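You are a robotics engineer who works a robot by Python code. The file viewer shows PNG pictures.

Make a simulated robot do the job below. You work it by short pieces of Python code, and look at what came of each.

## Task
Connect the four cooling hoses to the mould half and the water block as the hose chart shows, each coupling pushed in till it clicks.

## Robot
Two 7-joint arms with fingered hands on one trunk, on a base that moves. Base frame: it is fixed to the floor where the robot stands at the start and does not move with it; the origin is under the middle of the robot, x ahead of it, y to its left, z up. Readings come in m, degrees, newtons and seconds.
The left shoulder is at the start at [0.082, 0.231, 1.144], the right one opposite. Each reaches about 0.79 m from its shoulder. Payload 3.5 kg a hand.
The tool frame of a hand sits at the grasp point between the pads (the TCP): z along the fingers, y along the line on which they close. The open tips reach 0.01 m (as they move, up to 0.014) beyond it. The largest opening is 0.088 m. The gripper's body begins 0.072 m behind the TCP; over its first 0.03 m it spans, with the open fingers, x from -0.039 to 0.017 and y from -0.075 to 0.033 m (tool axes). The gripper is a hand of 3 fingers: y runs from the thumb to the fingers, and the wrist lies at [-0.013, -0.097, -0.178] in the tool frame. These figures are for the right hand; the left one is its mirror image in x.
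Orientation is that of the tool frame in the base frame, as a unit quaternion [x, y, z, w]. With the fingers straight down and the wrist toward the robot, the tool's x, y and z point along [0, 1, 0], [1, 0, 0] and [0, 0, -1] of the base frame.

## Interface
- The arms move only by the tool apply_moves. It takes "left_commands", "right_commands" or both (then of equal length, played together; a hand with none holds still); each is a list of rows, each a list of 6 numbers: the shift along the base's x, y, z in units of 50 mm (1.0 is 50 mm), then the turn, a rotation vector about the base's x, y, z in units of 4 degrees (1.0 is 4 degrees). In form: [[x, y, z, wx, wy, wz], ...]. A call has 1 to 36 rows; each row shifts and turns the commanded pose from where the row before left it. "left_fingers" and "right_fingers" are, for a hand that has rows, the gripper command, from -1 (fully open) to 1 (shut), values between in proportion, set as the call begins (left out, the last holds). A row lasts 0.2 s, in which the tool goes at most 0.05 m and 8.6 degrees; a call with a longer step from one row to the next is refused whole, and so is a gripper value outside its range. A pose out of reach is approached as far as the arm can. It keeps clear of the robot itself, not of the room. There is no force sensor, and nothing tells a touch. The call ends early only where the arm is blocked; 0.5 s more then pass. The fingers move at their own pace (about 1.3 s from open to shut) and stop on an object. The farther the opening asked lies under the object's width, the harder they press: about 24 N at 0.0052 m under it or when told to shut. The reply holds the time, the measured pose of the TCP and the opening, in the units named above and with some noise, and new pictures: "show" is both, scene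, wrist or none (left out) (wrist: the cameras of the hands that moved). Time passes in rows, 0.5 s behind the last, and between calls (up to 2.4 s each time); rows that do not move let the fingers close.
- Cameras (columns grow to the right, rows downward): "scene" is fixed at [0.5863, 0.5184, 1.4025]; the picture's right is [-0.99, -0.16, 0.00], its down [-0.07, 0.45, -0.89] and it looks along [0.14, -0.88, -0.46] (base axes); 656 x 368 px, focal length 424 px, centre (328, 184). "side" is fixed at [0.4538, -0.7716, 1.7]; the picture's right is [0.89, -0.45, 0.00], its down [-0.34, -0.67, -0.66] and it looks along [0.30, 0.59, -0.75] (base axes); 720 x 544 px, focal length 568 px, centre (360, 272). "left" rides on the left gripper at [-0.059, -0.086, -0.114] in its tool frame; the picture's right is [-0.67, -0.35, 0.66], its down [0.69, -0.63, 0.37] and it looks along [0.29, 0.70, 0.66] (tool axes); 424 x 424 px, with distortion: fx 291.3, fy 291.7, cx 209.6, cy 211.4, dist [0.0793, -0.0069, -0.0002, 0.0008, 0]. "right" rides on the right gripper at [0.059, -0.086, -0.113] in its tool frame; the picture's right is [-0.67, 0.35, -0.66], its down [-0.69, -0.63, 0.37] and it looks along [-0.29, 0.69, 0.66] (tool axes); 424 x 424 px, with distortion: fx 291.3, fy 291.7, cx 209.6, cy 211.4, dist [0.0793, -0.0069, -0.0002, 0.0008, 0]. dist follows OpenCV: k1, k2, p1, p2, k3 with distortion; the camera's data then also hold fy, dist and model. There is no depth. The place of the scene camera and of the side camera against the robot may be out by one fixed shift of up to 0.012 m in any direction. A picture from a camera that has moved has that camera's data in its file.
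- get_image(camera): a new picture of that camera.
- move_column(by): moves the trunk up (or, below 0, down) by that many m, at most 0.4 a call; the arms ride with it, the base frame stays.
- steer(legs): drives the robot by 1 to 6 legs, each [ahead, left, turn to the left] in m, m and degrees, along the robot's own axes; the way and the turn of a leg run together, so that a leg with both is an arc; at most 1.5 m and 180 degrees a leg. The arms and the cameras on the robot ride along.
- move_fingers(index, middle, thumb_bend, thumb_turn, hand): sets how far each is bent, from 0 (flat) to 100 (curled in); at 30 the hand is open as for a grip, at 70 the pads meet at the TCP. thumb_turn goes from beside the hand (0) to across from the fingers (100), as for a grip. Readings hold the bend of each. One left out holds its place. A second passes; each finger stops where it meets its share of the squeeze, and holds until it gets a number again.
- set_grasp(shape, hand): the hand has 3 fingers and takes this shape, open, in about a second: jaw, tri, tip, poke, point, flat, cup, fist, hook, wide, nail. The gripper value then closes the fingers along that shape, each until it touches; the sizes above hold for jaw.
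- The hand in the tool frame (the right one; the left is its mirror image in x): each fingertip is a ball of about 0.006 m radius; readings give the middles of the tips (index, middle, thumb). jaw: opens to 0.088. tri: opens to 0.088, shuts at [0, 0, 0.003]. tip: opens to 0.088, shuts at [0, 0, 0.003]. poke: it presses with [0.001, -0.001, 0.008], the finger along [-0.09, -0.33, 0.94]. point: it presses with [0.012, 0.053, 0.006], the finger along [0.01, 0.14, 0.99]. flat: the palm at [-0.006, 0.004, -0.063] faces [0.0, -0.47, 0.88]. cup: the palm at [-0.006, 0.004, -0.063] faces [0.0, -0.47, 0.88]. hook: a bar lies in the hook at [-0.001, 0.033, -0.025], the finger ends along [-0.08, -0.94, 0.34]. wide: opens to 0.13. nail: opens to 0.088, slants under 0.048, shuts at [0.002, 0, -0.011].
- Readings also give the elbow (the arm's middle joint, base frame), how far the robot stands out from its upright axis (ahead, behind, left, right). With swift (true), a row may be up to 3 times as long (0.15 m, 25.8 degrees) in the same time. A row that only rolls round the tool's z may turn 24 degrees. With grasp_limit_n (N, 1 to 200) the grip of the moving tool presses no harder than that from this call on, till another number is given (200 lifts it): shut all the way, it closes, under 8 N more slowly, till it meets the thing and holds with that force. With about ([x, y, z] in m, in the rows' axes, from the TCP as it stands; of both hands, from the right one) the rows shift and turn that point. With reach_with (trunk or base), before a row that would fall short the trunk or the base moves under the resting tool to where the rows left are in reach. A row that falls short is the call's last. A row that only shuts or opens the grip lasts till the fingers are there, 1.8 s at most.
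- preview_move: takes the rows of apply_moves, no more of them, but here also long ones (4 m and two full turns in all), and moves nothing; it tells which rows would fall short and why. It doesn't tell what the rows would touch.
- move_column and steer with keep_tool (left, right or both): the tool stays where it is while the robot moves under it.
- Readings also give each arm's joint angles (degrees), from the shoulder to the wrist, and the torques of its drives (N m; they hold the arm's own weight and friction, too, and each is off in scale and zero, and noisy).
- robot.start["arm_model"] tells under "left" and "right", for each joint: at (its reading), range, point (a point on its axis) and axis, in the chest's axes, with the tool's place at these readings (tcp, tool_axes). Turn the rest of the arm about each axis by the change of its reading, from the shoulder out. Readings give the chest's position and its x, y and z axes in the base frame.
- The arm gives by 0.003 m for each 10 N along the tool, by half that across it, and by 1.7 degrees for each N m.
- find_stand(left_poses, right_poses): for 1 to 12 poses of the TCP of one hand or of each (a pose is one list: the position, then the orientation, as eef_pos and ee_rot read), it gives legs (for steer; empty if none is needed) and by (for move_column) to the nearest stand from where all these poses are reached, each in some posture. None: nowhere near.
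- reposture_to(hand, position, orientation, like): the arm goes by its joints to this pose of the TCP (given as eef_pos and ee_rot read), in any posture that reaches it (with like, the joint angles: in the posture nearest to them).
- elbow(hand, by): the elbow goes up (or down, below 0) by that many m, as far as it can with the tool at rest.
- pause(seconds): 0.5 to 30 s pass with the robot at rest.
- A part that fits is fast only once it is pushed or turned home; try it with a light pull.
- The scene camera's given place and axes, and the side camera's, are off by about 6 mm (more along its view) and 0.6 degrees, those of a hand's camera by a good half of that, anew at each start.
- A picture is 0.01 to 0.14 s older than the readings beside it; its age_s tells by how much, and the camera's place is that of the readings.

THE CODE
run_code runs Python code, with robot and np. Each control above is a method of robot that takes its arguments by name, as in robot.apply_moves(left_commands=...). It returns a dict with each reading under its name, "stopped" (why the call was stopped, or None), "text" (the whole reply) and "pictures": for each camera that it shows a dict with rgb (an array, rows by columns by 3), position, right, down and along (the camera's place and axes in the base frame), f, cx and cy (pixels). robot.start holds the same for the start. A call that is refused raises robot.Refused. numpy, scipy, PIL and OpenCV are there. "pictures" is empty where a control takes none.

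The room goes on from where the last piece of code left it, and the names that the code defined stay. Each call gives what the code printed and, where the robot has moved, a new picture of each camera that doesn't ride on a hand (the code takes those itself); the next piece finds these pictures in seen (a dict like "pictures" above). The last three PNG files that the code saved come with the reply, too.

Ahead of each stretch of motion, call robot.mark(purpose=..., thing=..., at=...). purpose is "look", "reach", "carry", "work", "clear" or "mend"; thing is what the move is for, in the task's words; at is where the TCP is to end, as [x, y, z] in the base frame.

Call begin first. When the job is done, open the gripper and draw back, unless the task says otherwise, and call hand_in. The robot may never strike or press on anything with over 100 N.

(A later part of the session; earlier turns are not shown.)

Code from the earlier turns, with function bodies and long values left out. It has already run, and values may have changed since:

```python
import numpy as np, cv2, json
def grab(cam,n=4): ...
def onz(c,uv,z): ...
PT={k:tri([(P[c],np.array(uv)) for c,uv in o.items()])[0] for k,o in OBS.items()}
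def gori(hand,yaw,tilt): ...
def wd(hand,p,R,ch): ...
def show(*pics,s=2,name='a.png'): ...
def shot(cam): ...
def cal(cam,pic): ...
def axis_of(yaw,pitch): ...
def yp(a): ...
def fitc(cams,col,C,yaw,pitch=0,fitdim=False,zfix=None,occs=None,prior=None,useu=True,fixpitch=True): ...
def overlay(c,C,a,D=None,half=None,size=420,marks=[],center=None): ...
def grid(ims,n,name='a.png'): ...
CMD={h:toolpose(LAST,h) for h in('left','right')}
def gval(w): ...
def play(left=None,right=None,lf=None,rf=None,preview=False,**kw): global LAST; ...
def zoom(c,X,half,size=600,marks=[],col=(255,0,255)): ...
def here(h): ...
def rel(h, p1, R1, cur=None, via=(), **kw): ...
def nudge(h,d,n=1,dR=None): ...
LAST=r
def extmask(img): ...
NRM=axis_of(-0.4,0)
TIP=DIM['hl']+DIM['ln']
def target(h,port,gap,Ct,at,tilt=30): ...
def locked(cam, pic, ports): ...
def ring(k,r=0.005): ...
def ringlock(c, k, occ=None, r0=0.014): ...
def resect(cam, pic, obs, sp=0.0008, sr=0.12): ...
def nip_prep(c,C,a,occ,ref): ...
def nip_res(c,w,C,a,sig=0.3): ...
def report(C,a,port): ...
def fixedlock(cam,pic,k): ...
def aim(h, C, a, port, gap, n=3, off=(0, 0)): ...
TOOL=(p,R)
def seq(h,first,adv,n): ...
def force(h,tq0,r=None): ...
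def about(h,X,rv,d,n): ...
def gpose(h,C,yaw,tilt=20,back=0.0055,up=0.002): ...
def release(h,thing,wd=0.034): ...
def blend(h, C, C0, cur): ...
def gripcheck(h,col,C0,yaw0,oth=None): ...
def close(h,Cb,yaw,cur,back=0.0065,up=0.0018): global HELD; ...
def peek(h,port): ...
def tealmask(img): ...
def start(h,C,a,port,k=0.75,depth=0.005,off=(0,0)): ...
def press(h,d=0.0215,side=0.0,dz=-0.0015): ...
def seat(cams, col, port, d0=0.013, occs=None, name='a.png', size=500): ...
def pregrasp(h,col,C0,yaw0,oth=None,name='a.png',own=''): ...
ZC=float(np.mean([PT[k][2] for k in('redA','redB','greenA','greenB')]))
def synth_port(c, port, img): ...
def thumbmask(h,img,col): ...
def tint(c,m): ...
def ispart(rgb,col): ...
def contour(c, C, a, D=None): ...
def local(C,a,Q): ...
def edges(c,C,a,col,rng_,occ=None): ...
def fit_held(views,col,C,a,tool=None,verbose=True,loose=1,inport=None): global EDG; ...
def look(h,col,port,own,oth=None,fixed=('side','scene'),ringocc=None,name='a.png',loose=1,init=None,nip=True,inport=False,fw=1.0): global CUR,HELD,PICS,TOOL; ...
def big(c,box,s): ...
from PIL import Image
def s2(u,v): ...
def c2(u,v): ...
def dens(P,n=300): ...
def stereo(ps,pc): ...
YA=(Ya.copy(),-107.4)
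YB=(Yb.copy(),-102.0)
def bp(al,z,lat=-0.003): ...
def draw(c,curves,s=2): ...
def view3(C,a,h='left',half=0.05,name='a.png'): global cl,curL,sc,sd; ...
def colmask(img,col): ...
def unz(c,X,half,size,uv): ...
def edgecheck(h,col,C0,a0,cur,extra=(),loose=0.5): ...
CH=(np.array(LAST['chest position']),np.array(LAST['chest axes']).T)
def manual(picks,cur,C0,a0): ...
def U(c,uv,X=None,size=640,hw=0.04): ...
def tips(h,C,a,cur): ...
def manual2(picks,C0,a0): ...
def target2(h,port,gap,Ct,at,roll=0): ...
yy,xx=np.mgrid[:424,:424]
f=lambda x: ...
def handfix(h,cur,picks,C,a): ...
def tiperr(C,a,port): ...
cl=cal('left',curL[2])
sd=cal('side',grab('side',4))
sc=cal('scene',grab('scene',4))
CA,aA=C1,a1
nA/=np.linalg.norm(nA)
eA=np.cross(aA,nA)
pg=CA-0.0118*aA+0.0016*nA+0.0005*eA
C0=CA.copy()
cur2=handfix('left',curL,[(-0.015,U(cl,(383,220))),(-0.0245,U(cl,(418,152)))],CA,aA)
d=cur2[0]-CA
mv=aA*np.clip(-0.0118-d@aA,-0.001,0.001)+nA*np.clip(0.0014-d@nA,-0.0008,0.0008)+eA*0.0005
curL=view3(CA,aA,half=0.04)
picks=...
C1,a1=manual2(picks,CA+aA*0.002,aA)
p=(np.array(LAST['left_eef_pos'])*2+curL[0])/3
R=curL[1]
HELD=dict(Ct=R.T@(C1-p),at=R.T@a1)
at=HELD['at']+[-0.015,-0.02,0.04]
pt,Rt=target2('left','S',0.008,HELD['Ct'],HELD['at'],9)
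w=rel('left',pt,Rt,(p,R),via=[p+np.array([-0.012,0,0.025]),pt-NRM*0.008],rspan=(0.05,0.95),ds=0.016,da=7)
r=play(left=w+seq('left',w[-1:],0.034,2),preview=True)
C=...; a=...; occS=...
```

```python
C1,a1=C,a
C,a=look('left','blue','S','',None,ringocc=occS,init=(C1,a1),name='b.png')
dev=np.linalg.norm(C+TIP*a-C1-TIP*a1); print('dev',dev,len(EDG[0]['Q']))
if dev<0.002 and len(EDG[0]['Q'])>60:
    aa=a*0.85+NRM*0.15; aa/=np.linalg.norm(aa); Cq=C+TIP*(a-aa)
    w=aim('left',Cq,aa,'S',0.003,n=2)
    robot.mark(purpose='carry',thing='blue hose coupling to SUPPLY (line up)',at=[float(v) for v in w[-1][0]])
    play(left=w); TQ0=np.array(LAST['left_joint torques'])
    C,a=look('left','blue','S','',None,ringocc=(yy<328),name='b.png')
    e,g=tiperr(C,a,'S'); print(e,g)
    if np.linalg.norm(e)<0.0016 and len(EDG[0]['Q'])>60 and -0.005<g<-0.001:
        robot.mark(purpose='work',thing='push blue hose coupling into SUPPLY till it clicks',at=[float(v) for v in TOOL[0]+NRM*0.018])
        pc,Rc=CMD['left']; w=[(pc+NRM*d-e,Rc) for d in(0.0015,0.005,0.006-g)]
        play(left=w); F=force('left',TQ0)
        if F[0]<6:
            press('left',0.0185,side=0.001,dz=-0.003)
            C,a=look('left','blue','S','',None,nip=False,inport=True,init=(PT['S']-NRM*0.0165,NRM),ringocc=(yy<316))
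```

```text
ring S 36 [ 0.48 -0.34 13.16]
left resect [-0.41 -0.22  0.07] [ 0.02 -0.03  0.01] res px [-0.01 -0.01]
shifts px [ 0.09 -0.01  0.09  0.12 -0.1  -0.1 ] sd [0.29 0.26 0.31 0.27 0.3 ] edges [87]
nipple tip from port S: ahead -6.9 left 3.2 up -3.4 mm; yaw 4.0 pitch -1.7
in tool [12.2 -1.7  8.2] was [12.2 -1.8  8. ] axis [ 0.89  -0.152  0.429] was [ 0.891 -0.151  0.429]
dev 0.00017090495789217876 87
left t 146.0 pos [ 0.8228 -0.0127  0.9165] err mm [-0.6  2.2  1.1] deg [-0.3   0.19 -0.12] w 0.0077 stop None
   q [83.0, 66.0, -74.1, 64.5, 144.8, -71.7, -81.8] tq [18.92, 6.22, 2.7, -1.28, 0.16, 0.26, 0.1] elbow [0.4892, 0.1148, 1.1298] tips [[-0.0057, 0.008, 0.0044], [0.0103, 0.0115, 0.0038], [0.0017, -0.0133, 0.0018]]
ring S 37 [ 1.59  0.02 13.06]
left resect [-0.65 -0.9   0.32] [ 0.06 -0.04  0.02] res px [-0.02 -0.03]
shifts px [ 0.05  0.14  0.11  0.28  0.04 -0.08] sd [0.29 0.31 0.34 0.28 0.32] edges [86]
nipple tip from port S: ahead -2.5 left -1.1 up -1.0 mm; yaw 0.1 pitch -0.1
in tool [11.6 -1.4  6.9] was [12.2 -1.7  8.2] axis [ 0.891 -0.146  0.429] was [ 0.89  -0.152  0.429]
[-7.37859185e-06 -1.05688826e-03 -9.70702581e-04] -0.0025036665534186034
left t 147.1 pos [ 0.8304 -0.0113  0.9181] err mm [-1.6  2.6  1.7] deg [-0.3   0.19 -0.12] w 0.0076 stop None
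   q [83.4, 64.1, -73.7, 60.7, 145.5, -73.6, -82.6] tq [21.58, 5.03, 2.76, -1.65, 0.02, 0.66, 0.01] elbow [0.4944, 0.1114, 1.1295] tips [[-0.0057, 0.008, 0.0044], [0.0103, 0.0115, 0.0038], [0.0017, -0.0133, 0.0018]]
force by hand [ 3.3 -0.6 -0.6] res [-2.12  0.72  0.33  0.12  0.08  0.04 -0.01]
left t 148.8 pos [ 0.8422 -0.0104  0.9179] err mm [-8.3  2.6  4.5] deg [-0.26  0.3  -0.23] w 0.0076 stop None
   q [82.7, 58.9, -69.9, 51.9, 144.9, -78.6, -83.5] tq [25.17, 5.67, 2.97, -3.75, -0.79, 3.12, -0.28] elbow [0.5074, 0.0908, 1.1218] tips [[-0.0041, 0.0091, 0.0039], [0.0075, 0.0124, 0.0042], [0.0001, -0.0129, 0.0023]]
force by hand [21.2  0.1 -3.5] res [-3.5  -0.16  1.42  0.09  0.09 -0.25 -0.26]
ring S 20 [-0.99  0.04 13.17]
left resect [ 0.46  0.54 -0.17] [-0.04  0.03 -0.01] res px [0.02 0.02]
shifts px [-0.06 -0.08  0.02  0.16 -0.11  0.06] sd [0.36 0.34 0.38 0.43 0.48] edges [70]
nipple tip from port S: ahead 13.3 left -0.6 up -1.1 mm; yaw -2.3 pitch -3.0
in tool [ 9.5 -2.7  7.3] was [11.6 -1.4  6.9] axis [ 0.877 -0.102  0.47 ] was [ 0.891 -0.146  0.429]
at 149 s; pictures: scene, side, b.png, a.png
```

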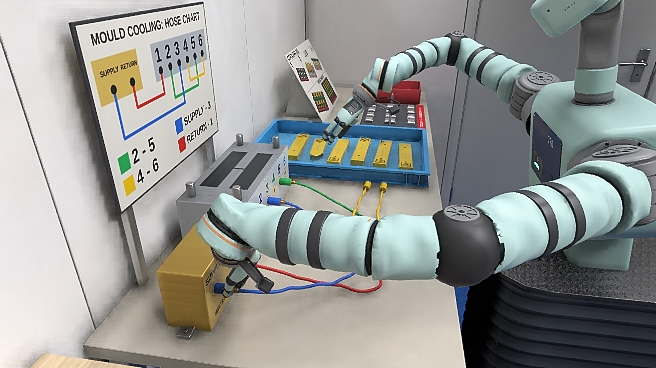

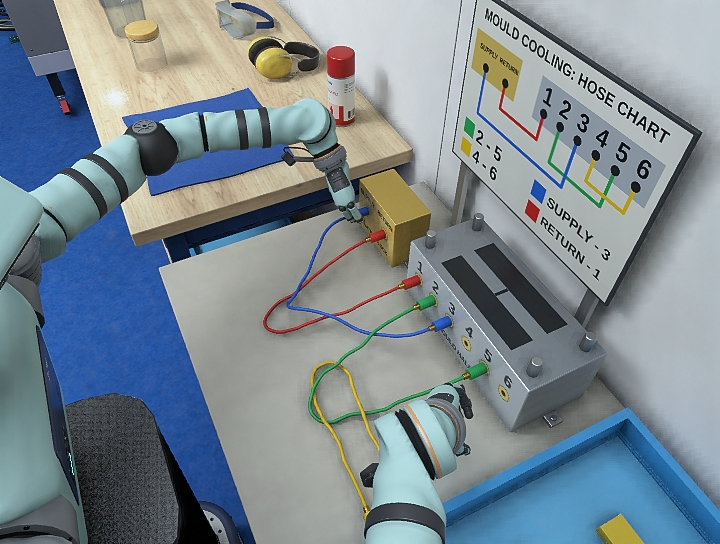

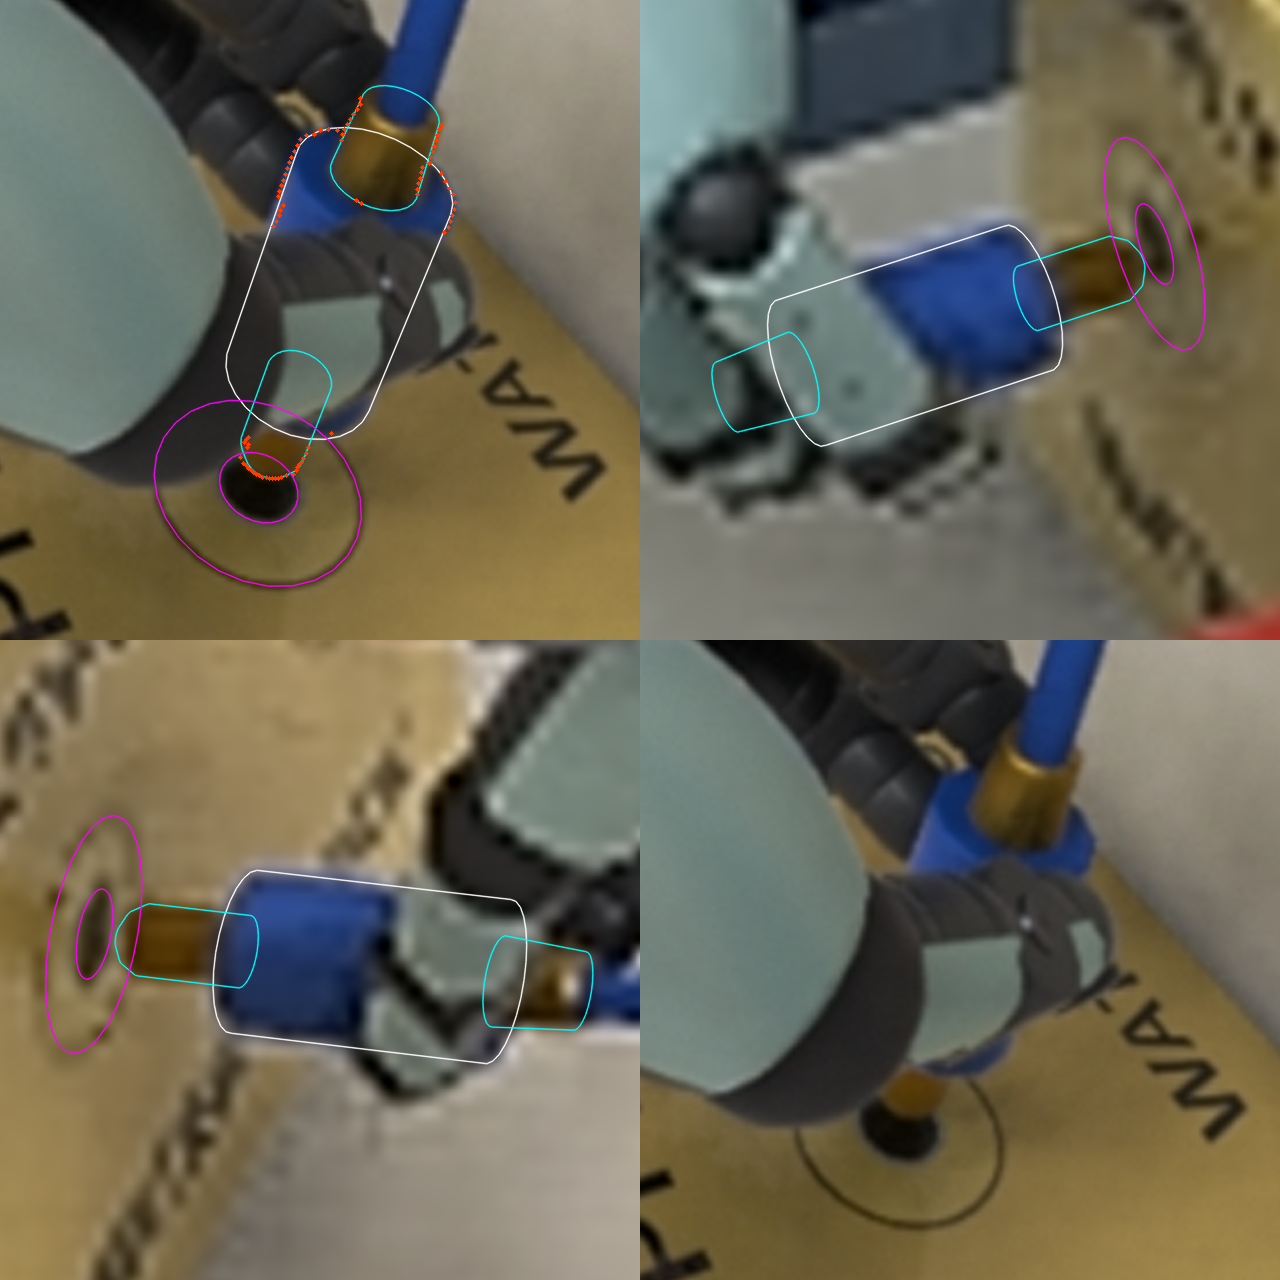

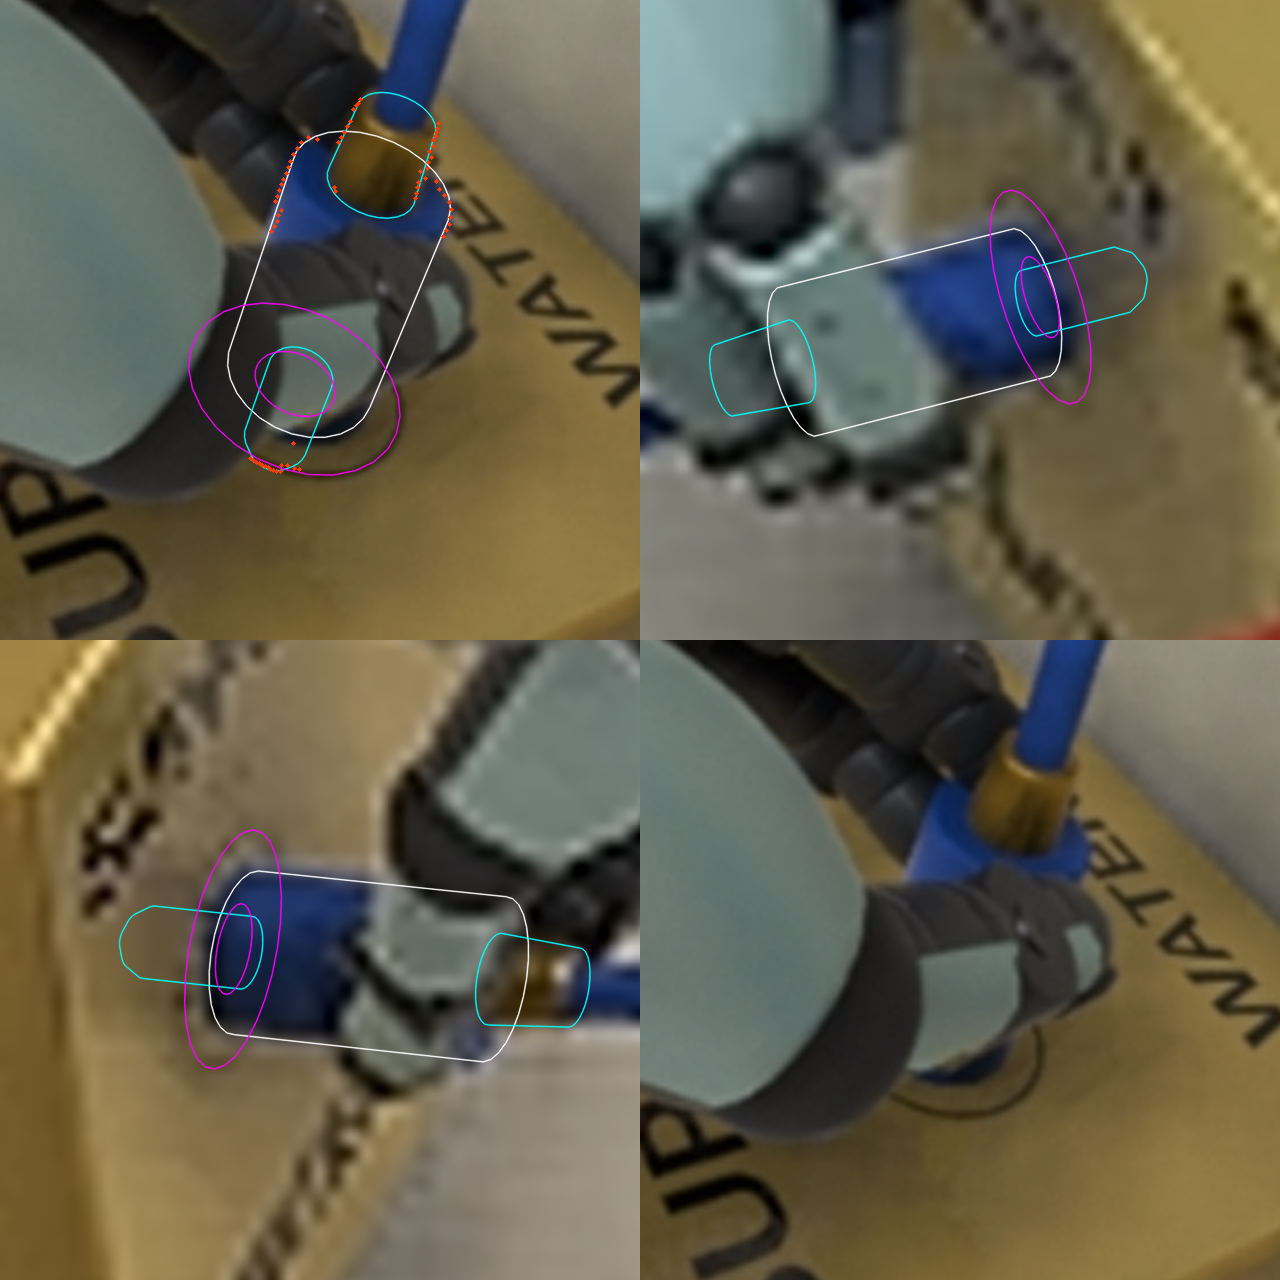

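```python
cs=[fixedlock(k,grab(k,6),'S') for k in('side','scene')]
d,ims=seat(cs,'blue','S',d0=0.0135,size=640)
```

```text
port S depth 14.7 yaw -0.3 pitch 2.9
at 149 s; pictures: a.png
```

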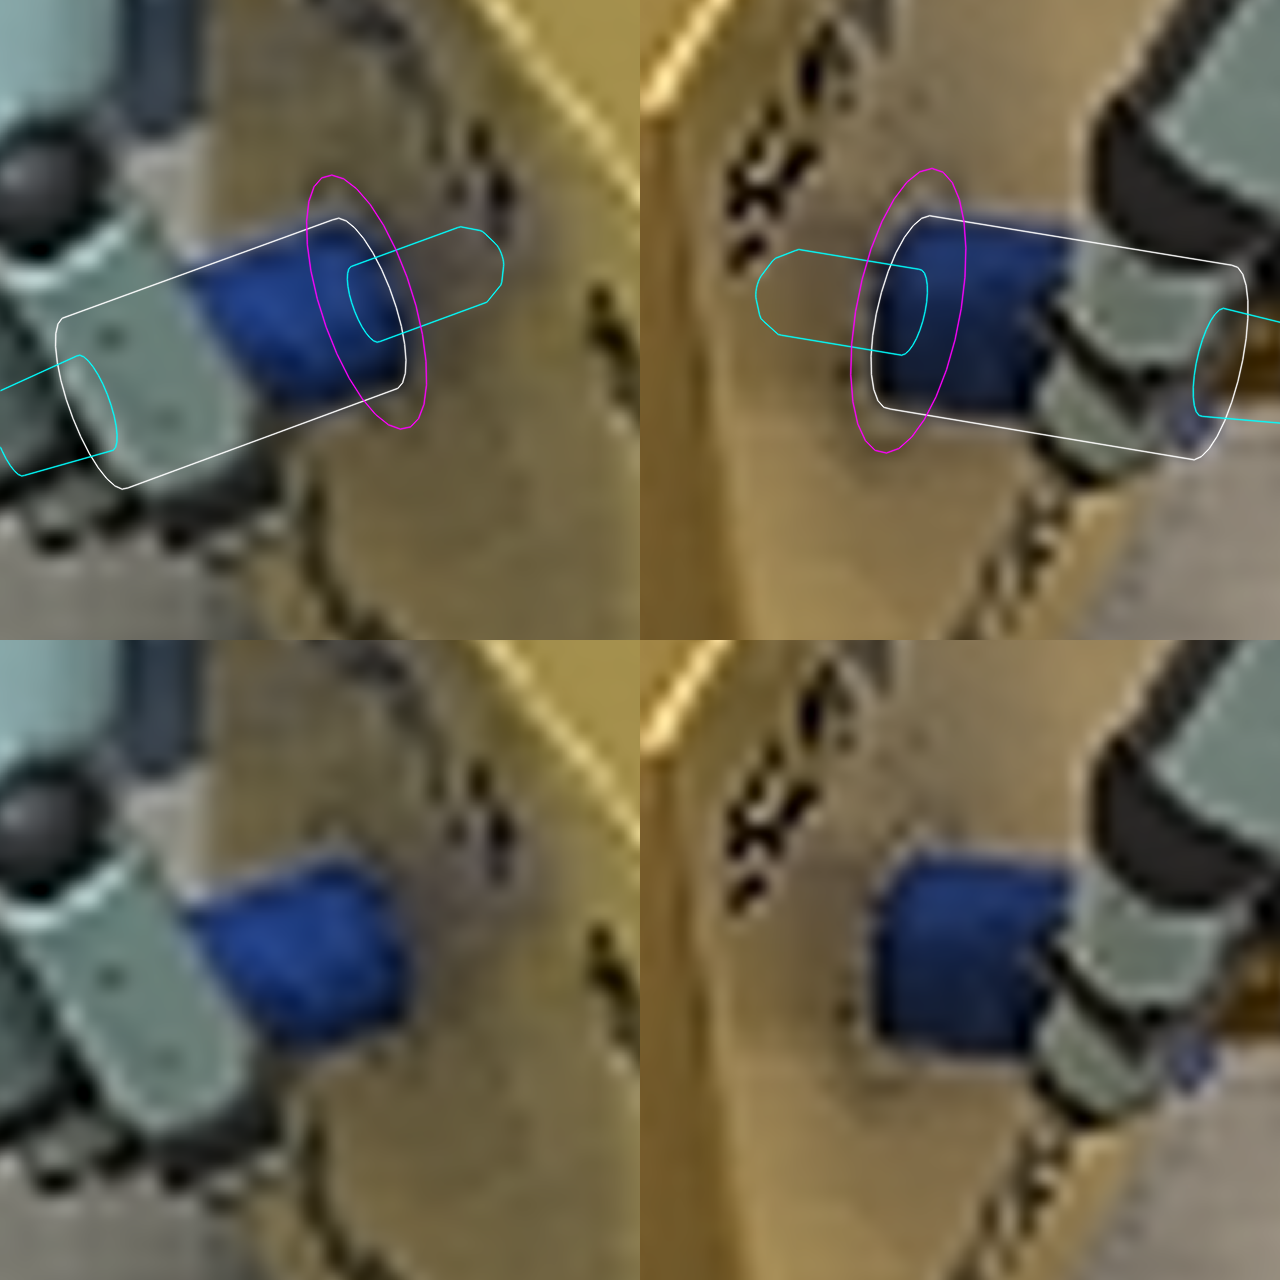

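```python
robot.mark(purpose='work',thing='blue hose coupling in SUPPLY: light pull check',at=[float(v) for v in TOOL[0]-NRM*0.002])
play(left=nudge('left',-NRM*0.0108+[0,-0.001,0.002],3)); force('left',TQ0)
cs=[fixedlock(k,grab(k,6),'S') for k in('side','scene')]
d,ims=seat(cs,'blue','S',d0=0.0135,size=500)
```

```text
left t 149.7 pos [ 0.8417 -0.012   0.9182] err mm [2.  1.9 2.8] deg [-0.3   0.05 -0.14] w 0.0072 stop None
   q [82.1, 61.5, -69.7, 56.8, 143.7, -76.5, -82.1] tq [17.56, 6.03, 1.85, -0.81, -0.04, -0.25, 0.2] elbow [0.5045, 0.1012, 1.1198] tips [[-0.005, 0.0092, 0.0029], [0.0075, 0.0124, 0.0042], [0.0007, -0.0113, 0.0021]]
force by hand [-2.9  0.3 -1.6] res [-0.21  0.09 -0.13 -0.21  0.14  0.01 -0.  ]
port S depth 16.2 yaw -0.2 pitch -0.1
at 150 s; pictures: scene, side, a.png
```

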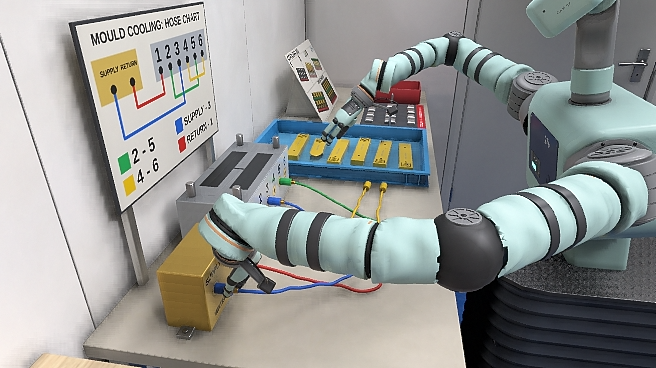

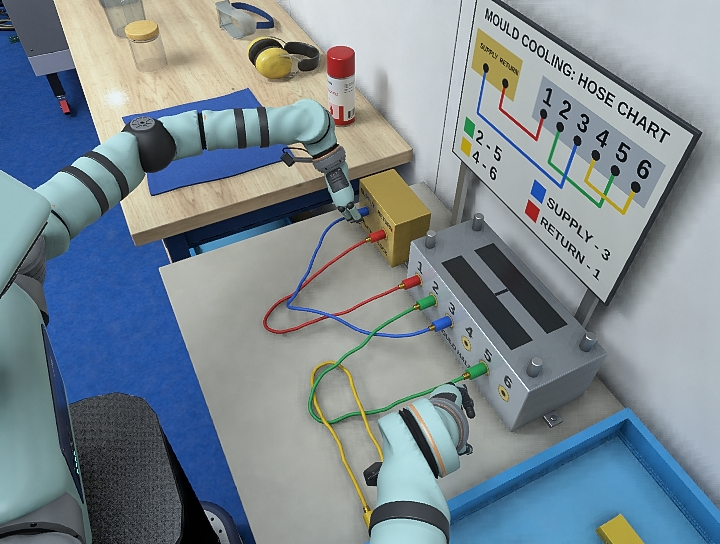

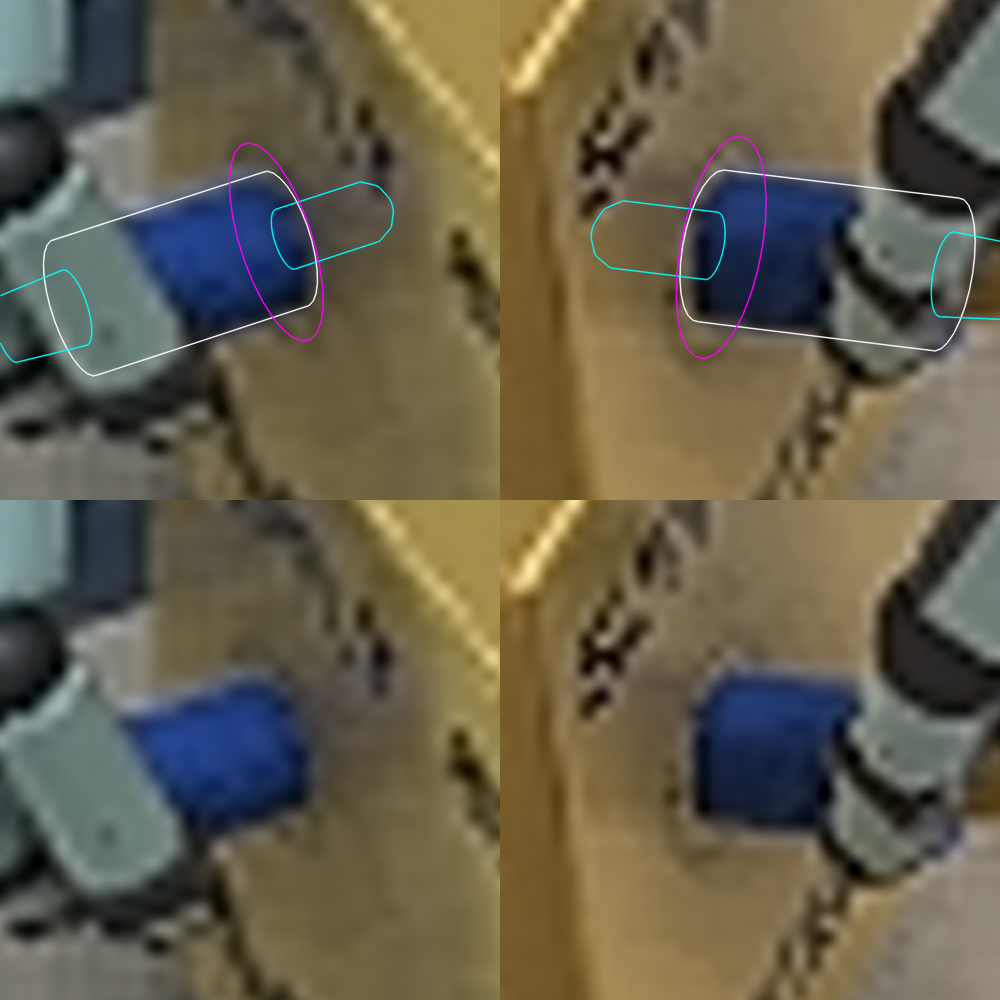

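```python
old=cs
play(left=nudge('left',-NRM*0.0014,1)); force('left',TQ0)
cs=[fixedlock(k,grab(k,6),'S') for k in('side','scene')]
X=PT['S']-NRM*0.005
mk=[ring('S',0.009),ring('S',0.01317)]
grid([zoom(c,X,0.022*c['f']/np.linalg.norm(X-c['position']),480,marks=mk[:1]) for c in old+cs],2)
```

```text
left t 150.0 pos [ 0.8399 -0.0113  0.9162] err mm [1.6 2.6 0.8] deg [-0.33  0.07 -0.02] w 0.0072 stop None
   q [81.9, 61.8, -69.6, 57.3, 143.6, -76.1, -82.1] tq [15.76, 6.1, 1.11, -0.26, 0.16, -0.99, 0.33] elbow [0.4982, 0.1022, 1.1186] tips [[-0.005, 0.0092, 0.0029], [0.0075, 0.0124, 0.0042], [0.0007, -0.0113, 0.0021]]
force by hand [-8.1  0.5 -1.8] res [ 0.26  0.09 -0.25 -0.15  0.09  0.04  0.03]
at 150 s; pictures: scene, side, a.png
```

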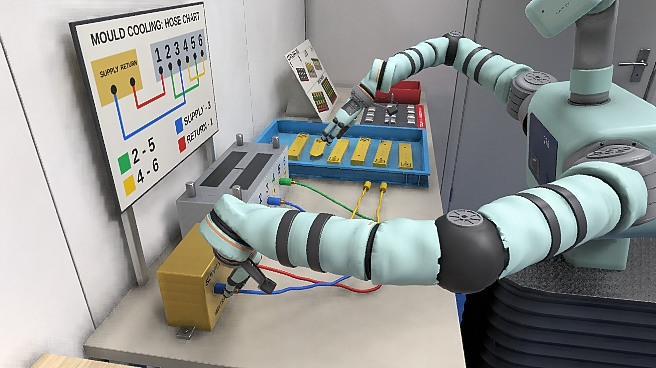

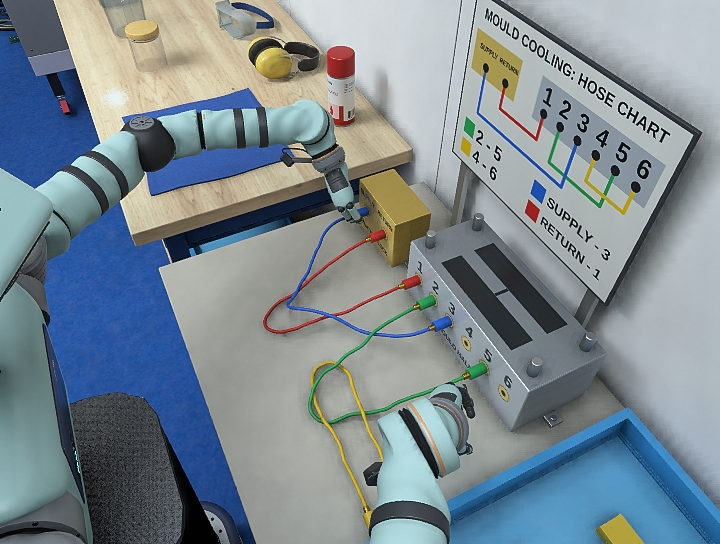

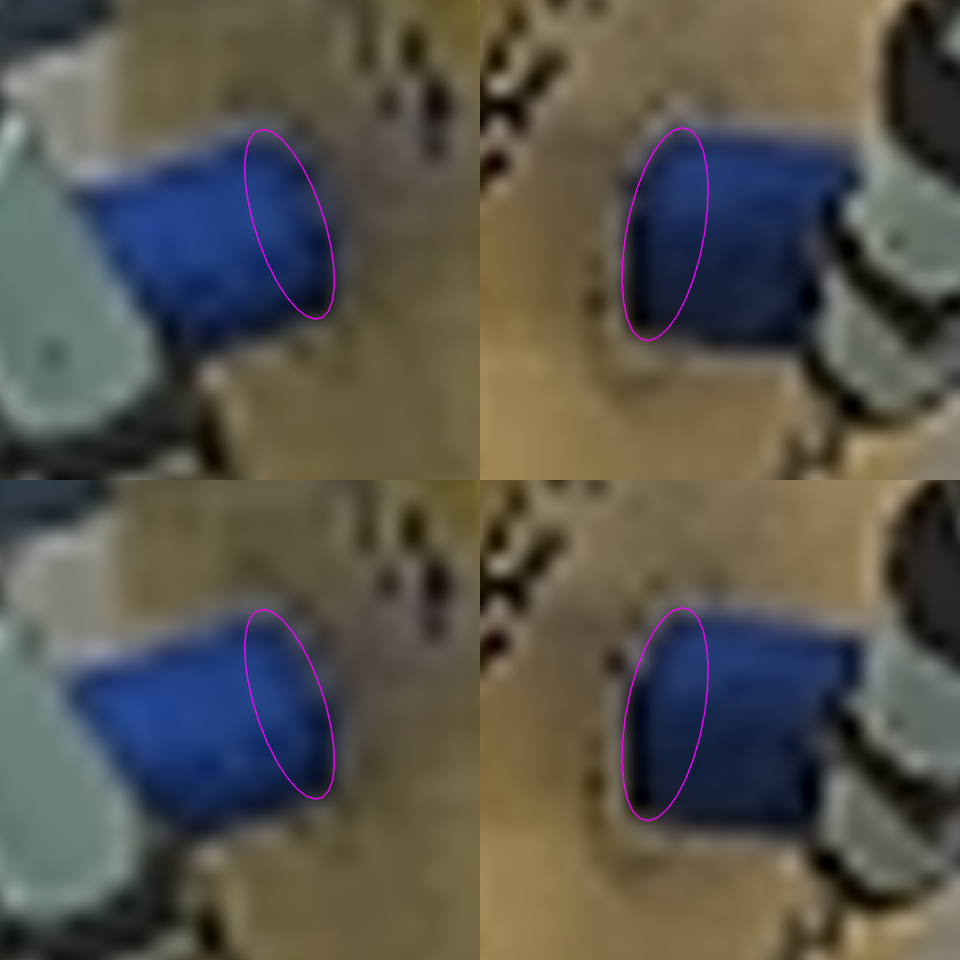

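```python
robot.mark(purpose='clear',thing='blue hose coupling in SUPPLY',at=[float(v) for v in CMD['left'][0]])
play(left=nudge('left',NRM*0.002,1)*2,lf=gval(0.032))
sd=cal('side',grab('side',4)); sc=cal('scene',grab('scene',6))
ims=[overlay(c,Y[0],axis_of(Y[1],0),size=640) for Y in(YA,YB) for c in(sd,sc)]; grid(ims,2)
Image.fromarray(big(sc,(270,150,420,260),8)).save('b.png')
```

```text
left t 151.5 pos [ 0.8389 -0.013   0.9185] err mm [-1.4  0.9  3.1] deg [-0.29  0.3  -0.12] w 0.0306 stop None
   q [82.0, 61.7, -69.6, 57.3, 143.6, -76.4, -81.8] tq [20.56, 5.59, 2.6, -0.87, 0.19, 0.1, 0.16] elbow [0.5004, 0.1047, 1.1221] tips [[-0.0045, 0.0219, 0.0048], [0.0092, 0.022, 0.0043], [-0.0003, -0.0226, 0.0029]]
at 152 s; pictures: scene, side, a.png, b.png
```

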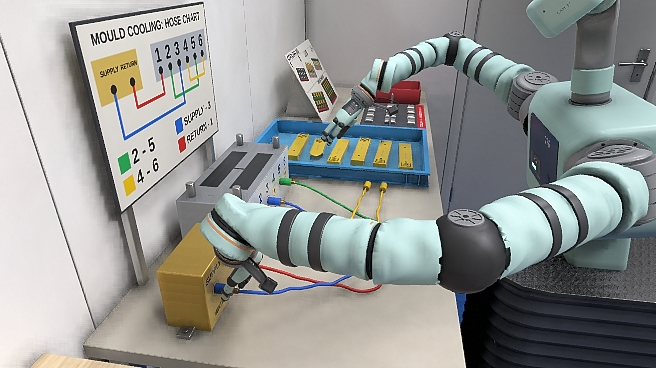

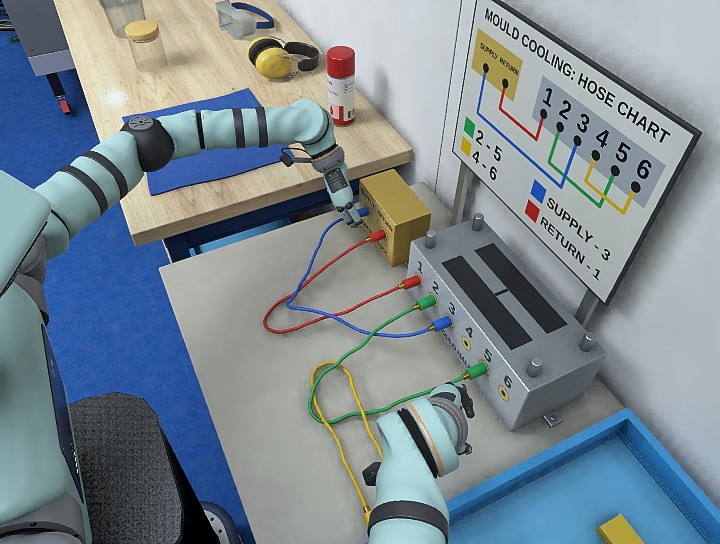

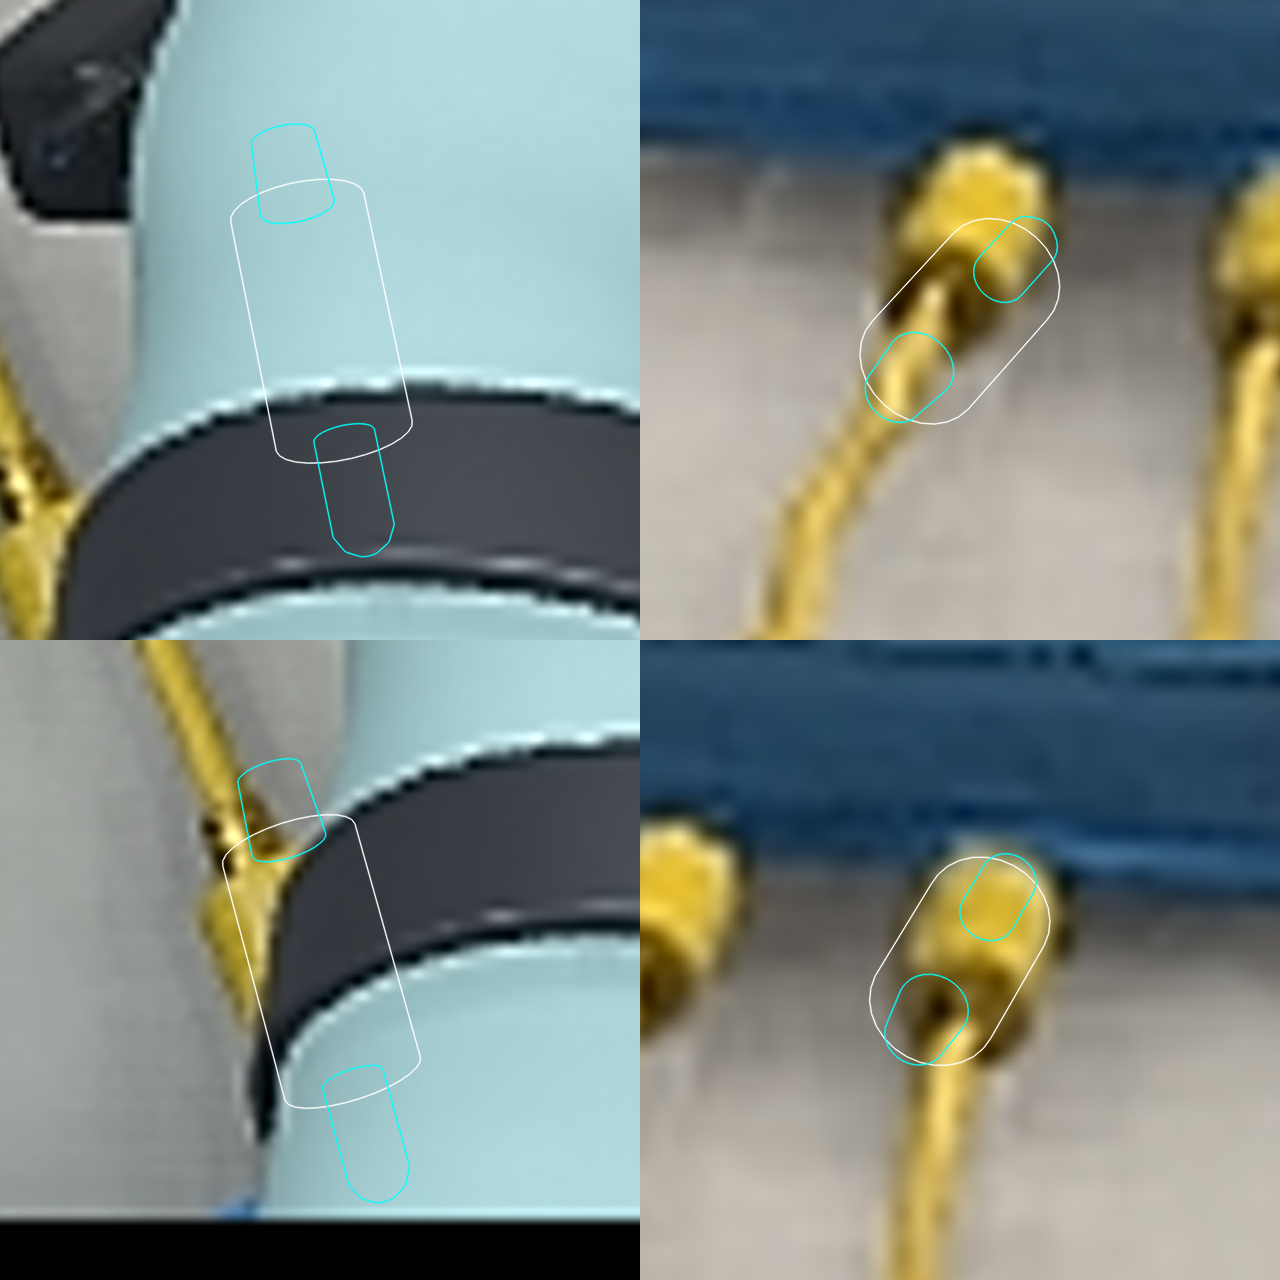

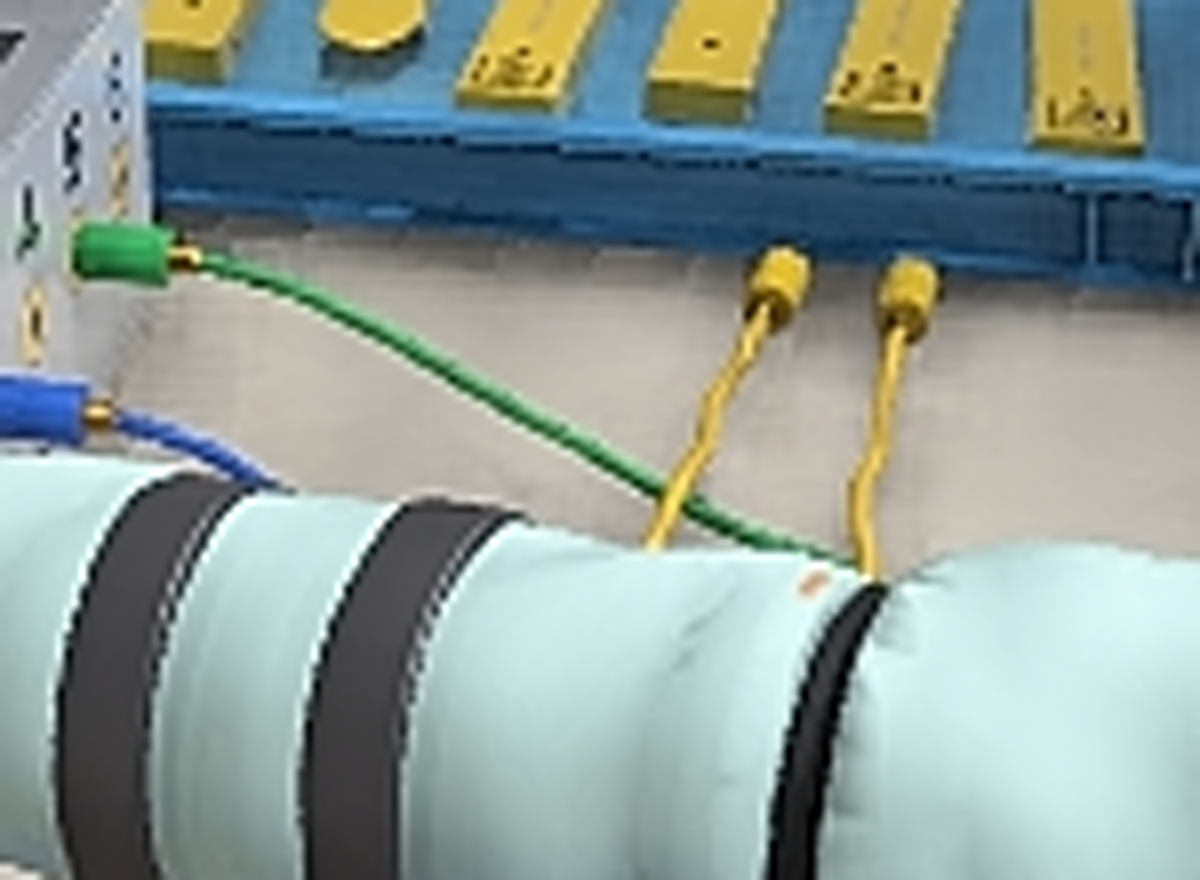

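```python
def c8(u,v): return np.array([270+(u+0.5)/8-0.5,150+(v+0.5)/8-0.5])
Y1=onz(sc,c8(779,288),ZC+0.0005); Y2=onz(sc,c8(909,298),ZC+0.0005); print(Y1,Y2)
Ya,ya,_=fitc([sc],'yellow',Y1,-100,zfix=ZC+0.0005); print(Ya,yp(ya))
Yb,yb,_=fitc([sc,sd],'yellow',Y2,-95,zfix=ZC+0.0005,occs=[None,extmask(sd['rgb'])]); print(Yb,yp(yb))
print('tray foot',[onz(sc,c8(*u),0.8512).round(3) for u in[(400,228),(700,250),(1000,280)]])
# rim's outer top edge: same line in both fixed cameras
for z in(0.88,0.89,0.90,0.91): print(z,[onz(sc,c8(*u),z).round(3) for u in[(400,112),(1000,165)]],[onz(sd,np.array(u,float),z).round(3) for u in[(452,498),(620,410)]])
grid([overlay(sc,C,a,size=600) for C,a in((Ya,ya),(Yb,yb))],2)
```

```text
[ 0.64932097 -0.54496203  0.8607707 ] [ 0.60403501 -0.54483435  0.8607707 ]
[ 0.65097838 -0.53834195  0.86077041] (np.float64(-97.24992825978613), np.float64(-0.011806277540023466))
[ 0.60430355 -0.54572341  0.86076475] (np.float64(-93.07526117259242), np.float64(-0.02068255112702455))
tray foot [array([ 0.792, -0.589,  0.851]), array([ 0.681, -0.589,  0.851]), array([ 0.573, -0.583,  0.851])]
0.88 [array([ 0.799, -0.629,  0.88 ]), array([ 0.575, -0.619,  0.88 ])] [array([ 0.718, -0.572,  0.88 ]), array([ 1.035, -0.575,  0.88 ])]
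0.89 [array([ 0.795, -0.607,  0.89 ]), array([ 0.576, -0.597,  0.89 ])] [array([ 0.715, -0.574,  0.89 ]), array([ 1.028, -0.578,  0.89 ])]
0.9 [array([ 0.791, -0.585,  0.9  ]), array([ 0.576, -0.575,  0.9  ])] [array([ 0.712, -0.576,  0.9  ]), array([ 1.02, -0.58,  0.9 ])]
0.91 [array([ 0.787, -0.563,  0.91 ]), array([ 0.576, -0.554,  0.91 ])] [array([ 0.709, -0.579,  0.91 ]), array([ 1.013, -0.583,  0.91 ])]
at 152 s; pictures: a.png
```

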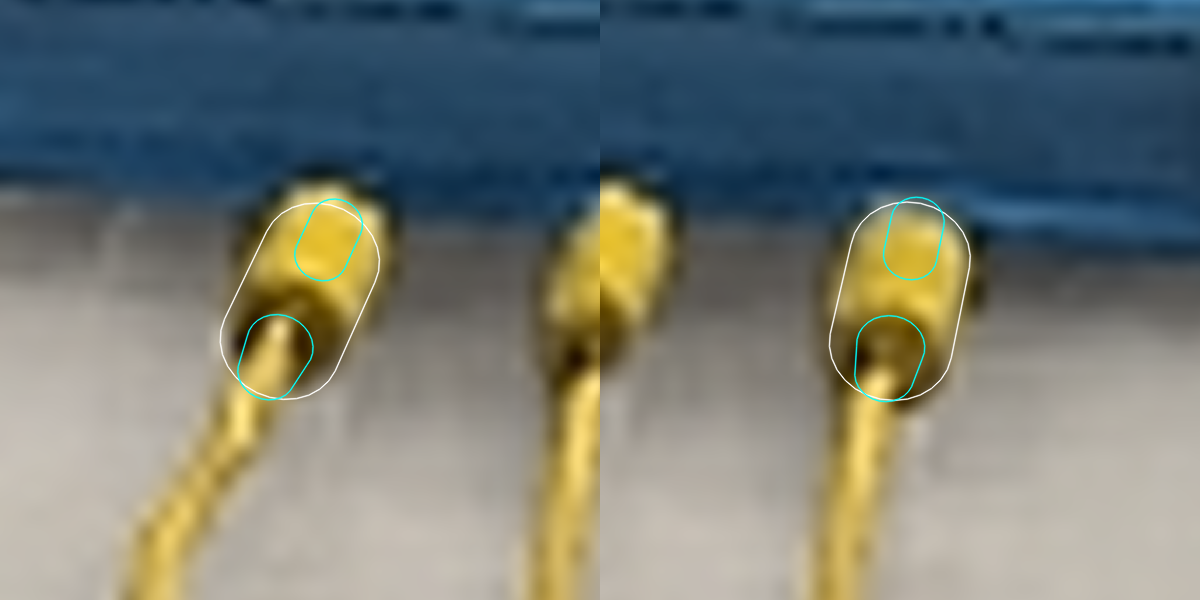

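```python
CY=np.array([0.650,-0.543,ZC+0.0003]); yY=-99.0; aY=axis_of(yY,0)
Rg=gori('right',yY+7,21); pg=CY-0.012*aY+[0,0,0.0016]; pre=pg-Rg[:,2]*0.022
curR=here('right'); curL=here('left'); p0,R0=curL[:2]
wr=rel('right',pre,Rg,curR,via=[np.array([0.675,-0.51,0.99]),pre+[0.002,0.012,0.05]],rspan=(0,0.8),da=8.2)
pH=np.array([0.743,-0.212,1.0]); RH=gori('left',30,30)
wl=rel('left',pH,RH,curL,via=[p0-R0[:,2]*0.07,p0-R0[:,2]*0.11+[0,-0.02,0.01]],rspan=(0.2,1),n=len(wr))
print(len(wr)); print(np.round([x[0] for x in wl],3)); print(np.round([x[0] for x in wr],3))
r=play(left=wl,right=wr,preview=True)
if 'every row is in reach' in r['text']:
    robot.mark(purpose='reach',thing='yellow hose, far coupling',at=[float(v) for v in pg])
    play(left=wl,right=wr,rf=gval(0.031))
    curR=view3(CY,aY,h='right',half=0.04); show(curR[2],shot('left'),name='b.png')
    C0=CY.copy(); grid([zoom(c,C0,0.04*c['f']/np.linalg.norm(C0-c['position']),640) for c in(cl,sd,sc)],3,'c.png')
```

```text
13
[[ 0.836 -0.015  0.925]
 [ 0.829 -0.017  0.94 ]
 [ 0.82  -0.022  0.957]
 [ 0.811 -0.033  0.975]
 [ 0.8   -0.05   0.989]
 [ 0.79  -0.072  0.999]
 [ 0.78  -0.097  1.004]
 [ 0.772 -0.122  1.005]
 [ 0.764 -0.146  1.005]
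 [ 0.758 -0.168  1.003]
 [ 0.752 -0.187  1.001]
 [ 0.748 -0.202  0.999]
 [ 0.745 -0.213  0.997]]
[[ 0.738 -0.533  0.999]
 [ 0.729 -0.531  0.997]
 [ 0.718 -0.527  0.993]
 [ 0.705 -0.524  0.987]
 [ 0.692 -0.522  0.979]
 [ 0.681 -0.52   0.968]
 [ 0.671 -0.519  0.954]
 [ 0.663 -0.519  0.94 ]
 [ 0.658 -0.52   0.925]
 [ 0.655 -0.522  0.911]
 [ 0.653 -0.524  0.899]
 [ 0.652 -0.526  0.89 ]
 [ 0.652 -0.527  0.883]]
every row is in reach
left fingertips at the last pose, as now bent (base frame): [[0.752, -0.231, 0.993], [0.763, -0.225, 1.0], [0.733, -0.19, 0.997]]
right fingertips at the last pose, as now bent (base frame): [[0.675, -0.524, 0.879], [0.674, -0.537, 0.884], [0.627, -0.527, 0.881]]
left t 155.1 pos [ 0.7419 -0.2094  0.9984] err mm [-2.6  3.3  1.5] deg [-0.11 -0.07 -0.31] w 0.0306 stop None
   q [101.2, 64.4, -83.3, 114.0, 76.4, -60.3, 33.3] tq [16.89, 3.6, 2.8, -1.5, -0.29, 0.19, 0.14] elbow [0.4995, 0.0926, 1.2029] tips [[-0.0045, 0.0219, 0.0048], [0.0092, 0.022, 0.0043], [-0.0003, -0.0226, 0.0029]]
right t 155.1 pos [ 0.6528 -0.5275  0.8812] err mm [ 1.1 -0.3 -2. ] deg [-0.01  0.17 -0.03] w 0.0296 stop None
   q [95.8, 61.6, -97.0, 127.1, 78.4, -105.5, 122.8] tq [12.29, 3.65, 4.53, 0.92, -0.33, -0.35, -0.03] elbow [0.5034, -0.7309, 1.1689] tips [[0.0053, 0.021, 0.0042], [-0.0083, 0.0208, 0.0036], [0.0002, -0.0221, 0.0016]]
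[ 0.6513 -0.5271  0.8827]
at 155 s; pictures: scene, side, a.png, b.png, c.png
```

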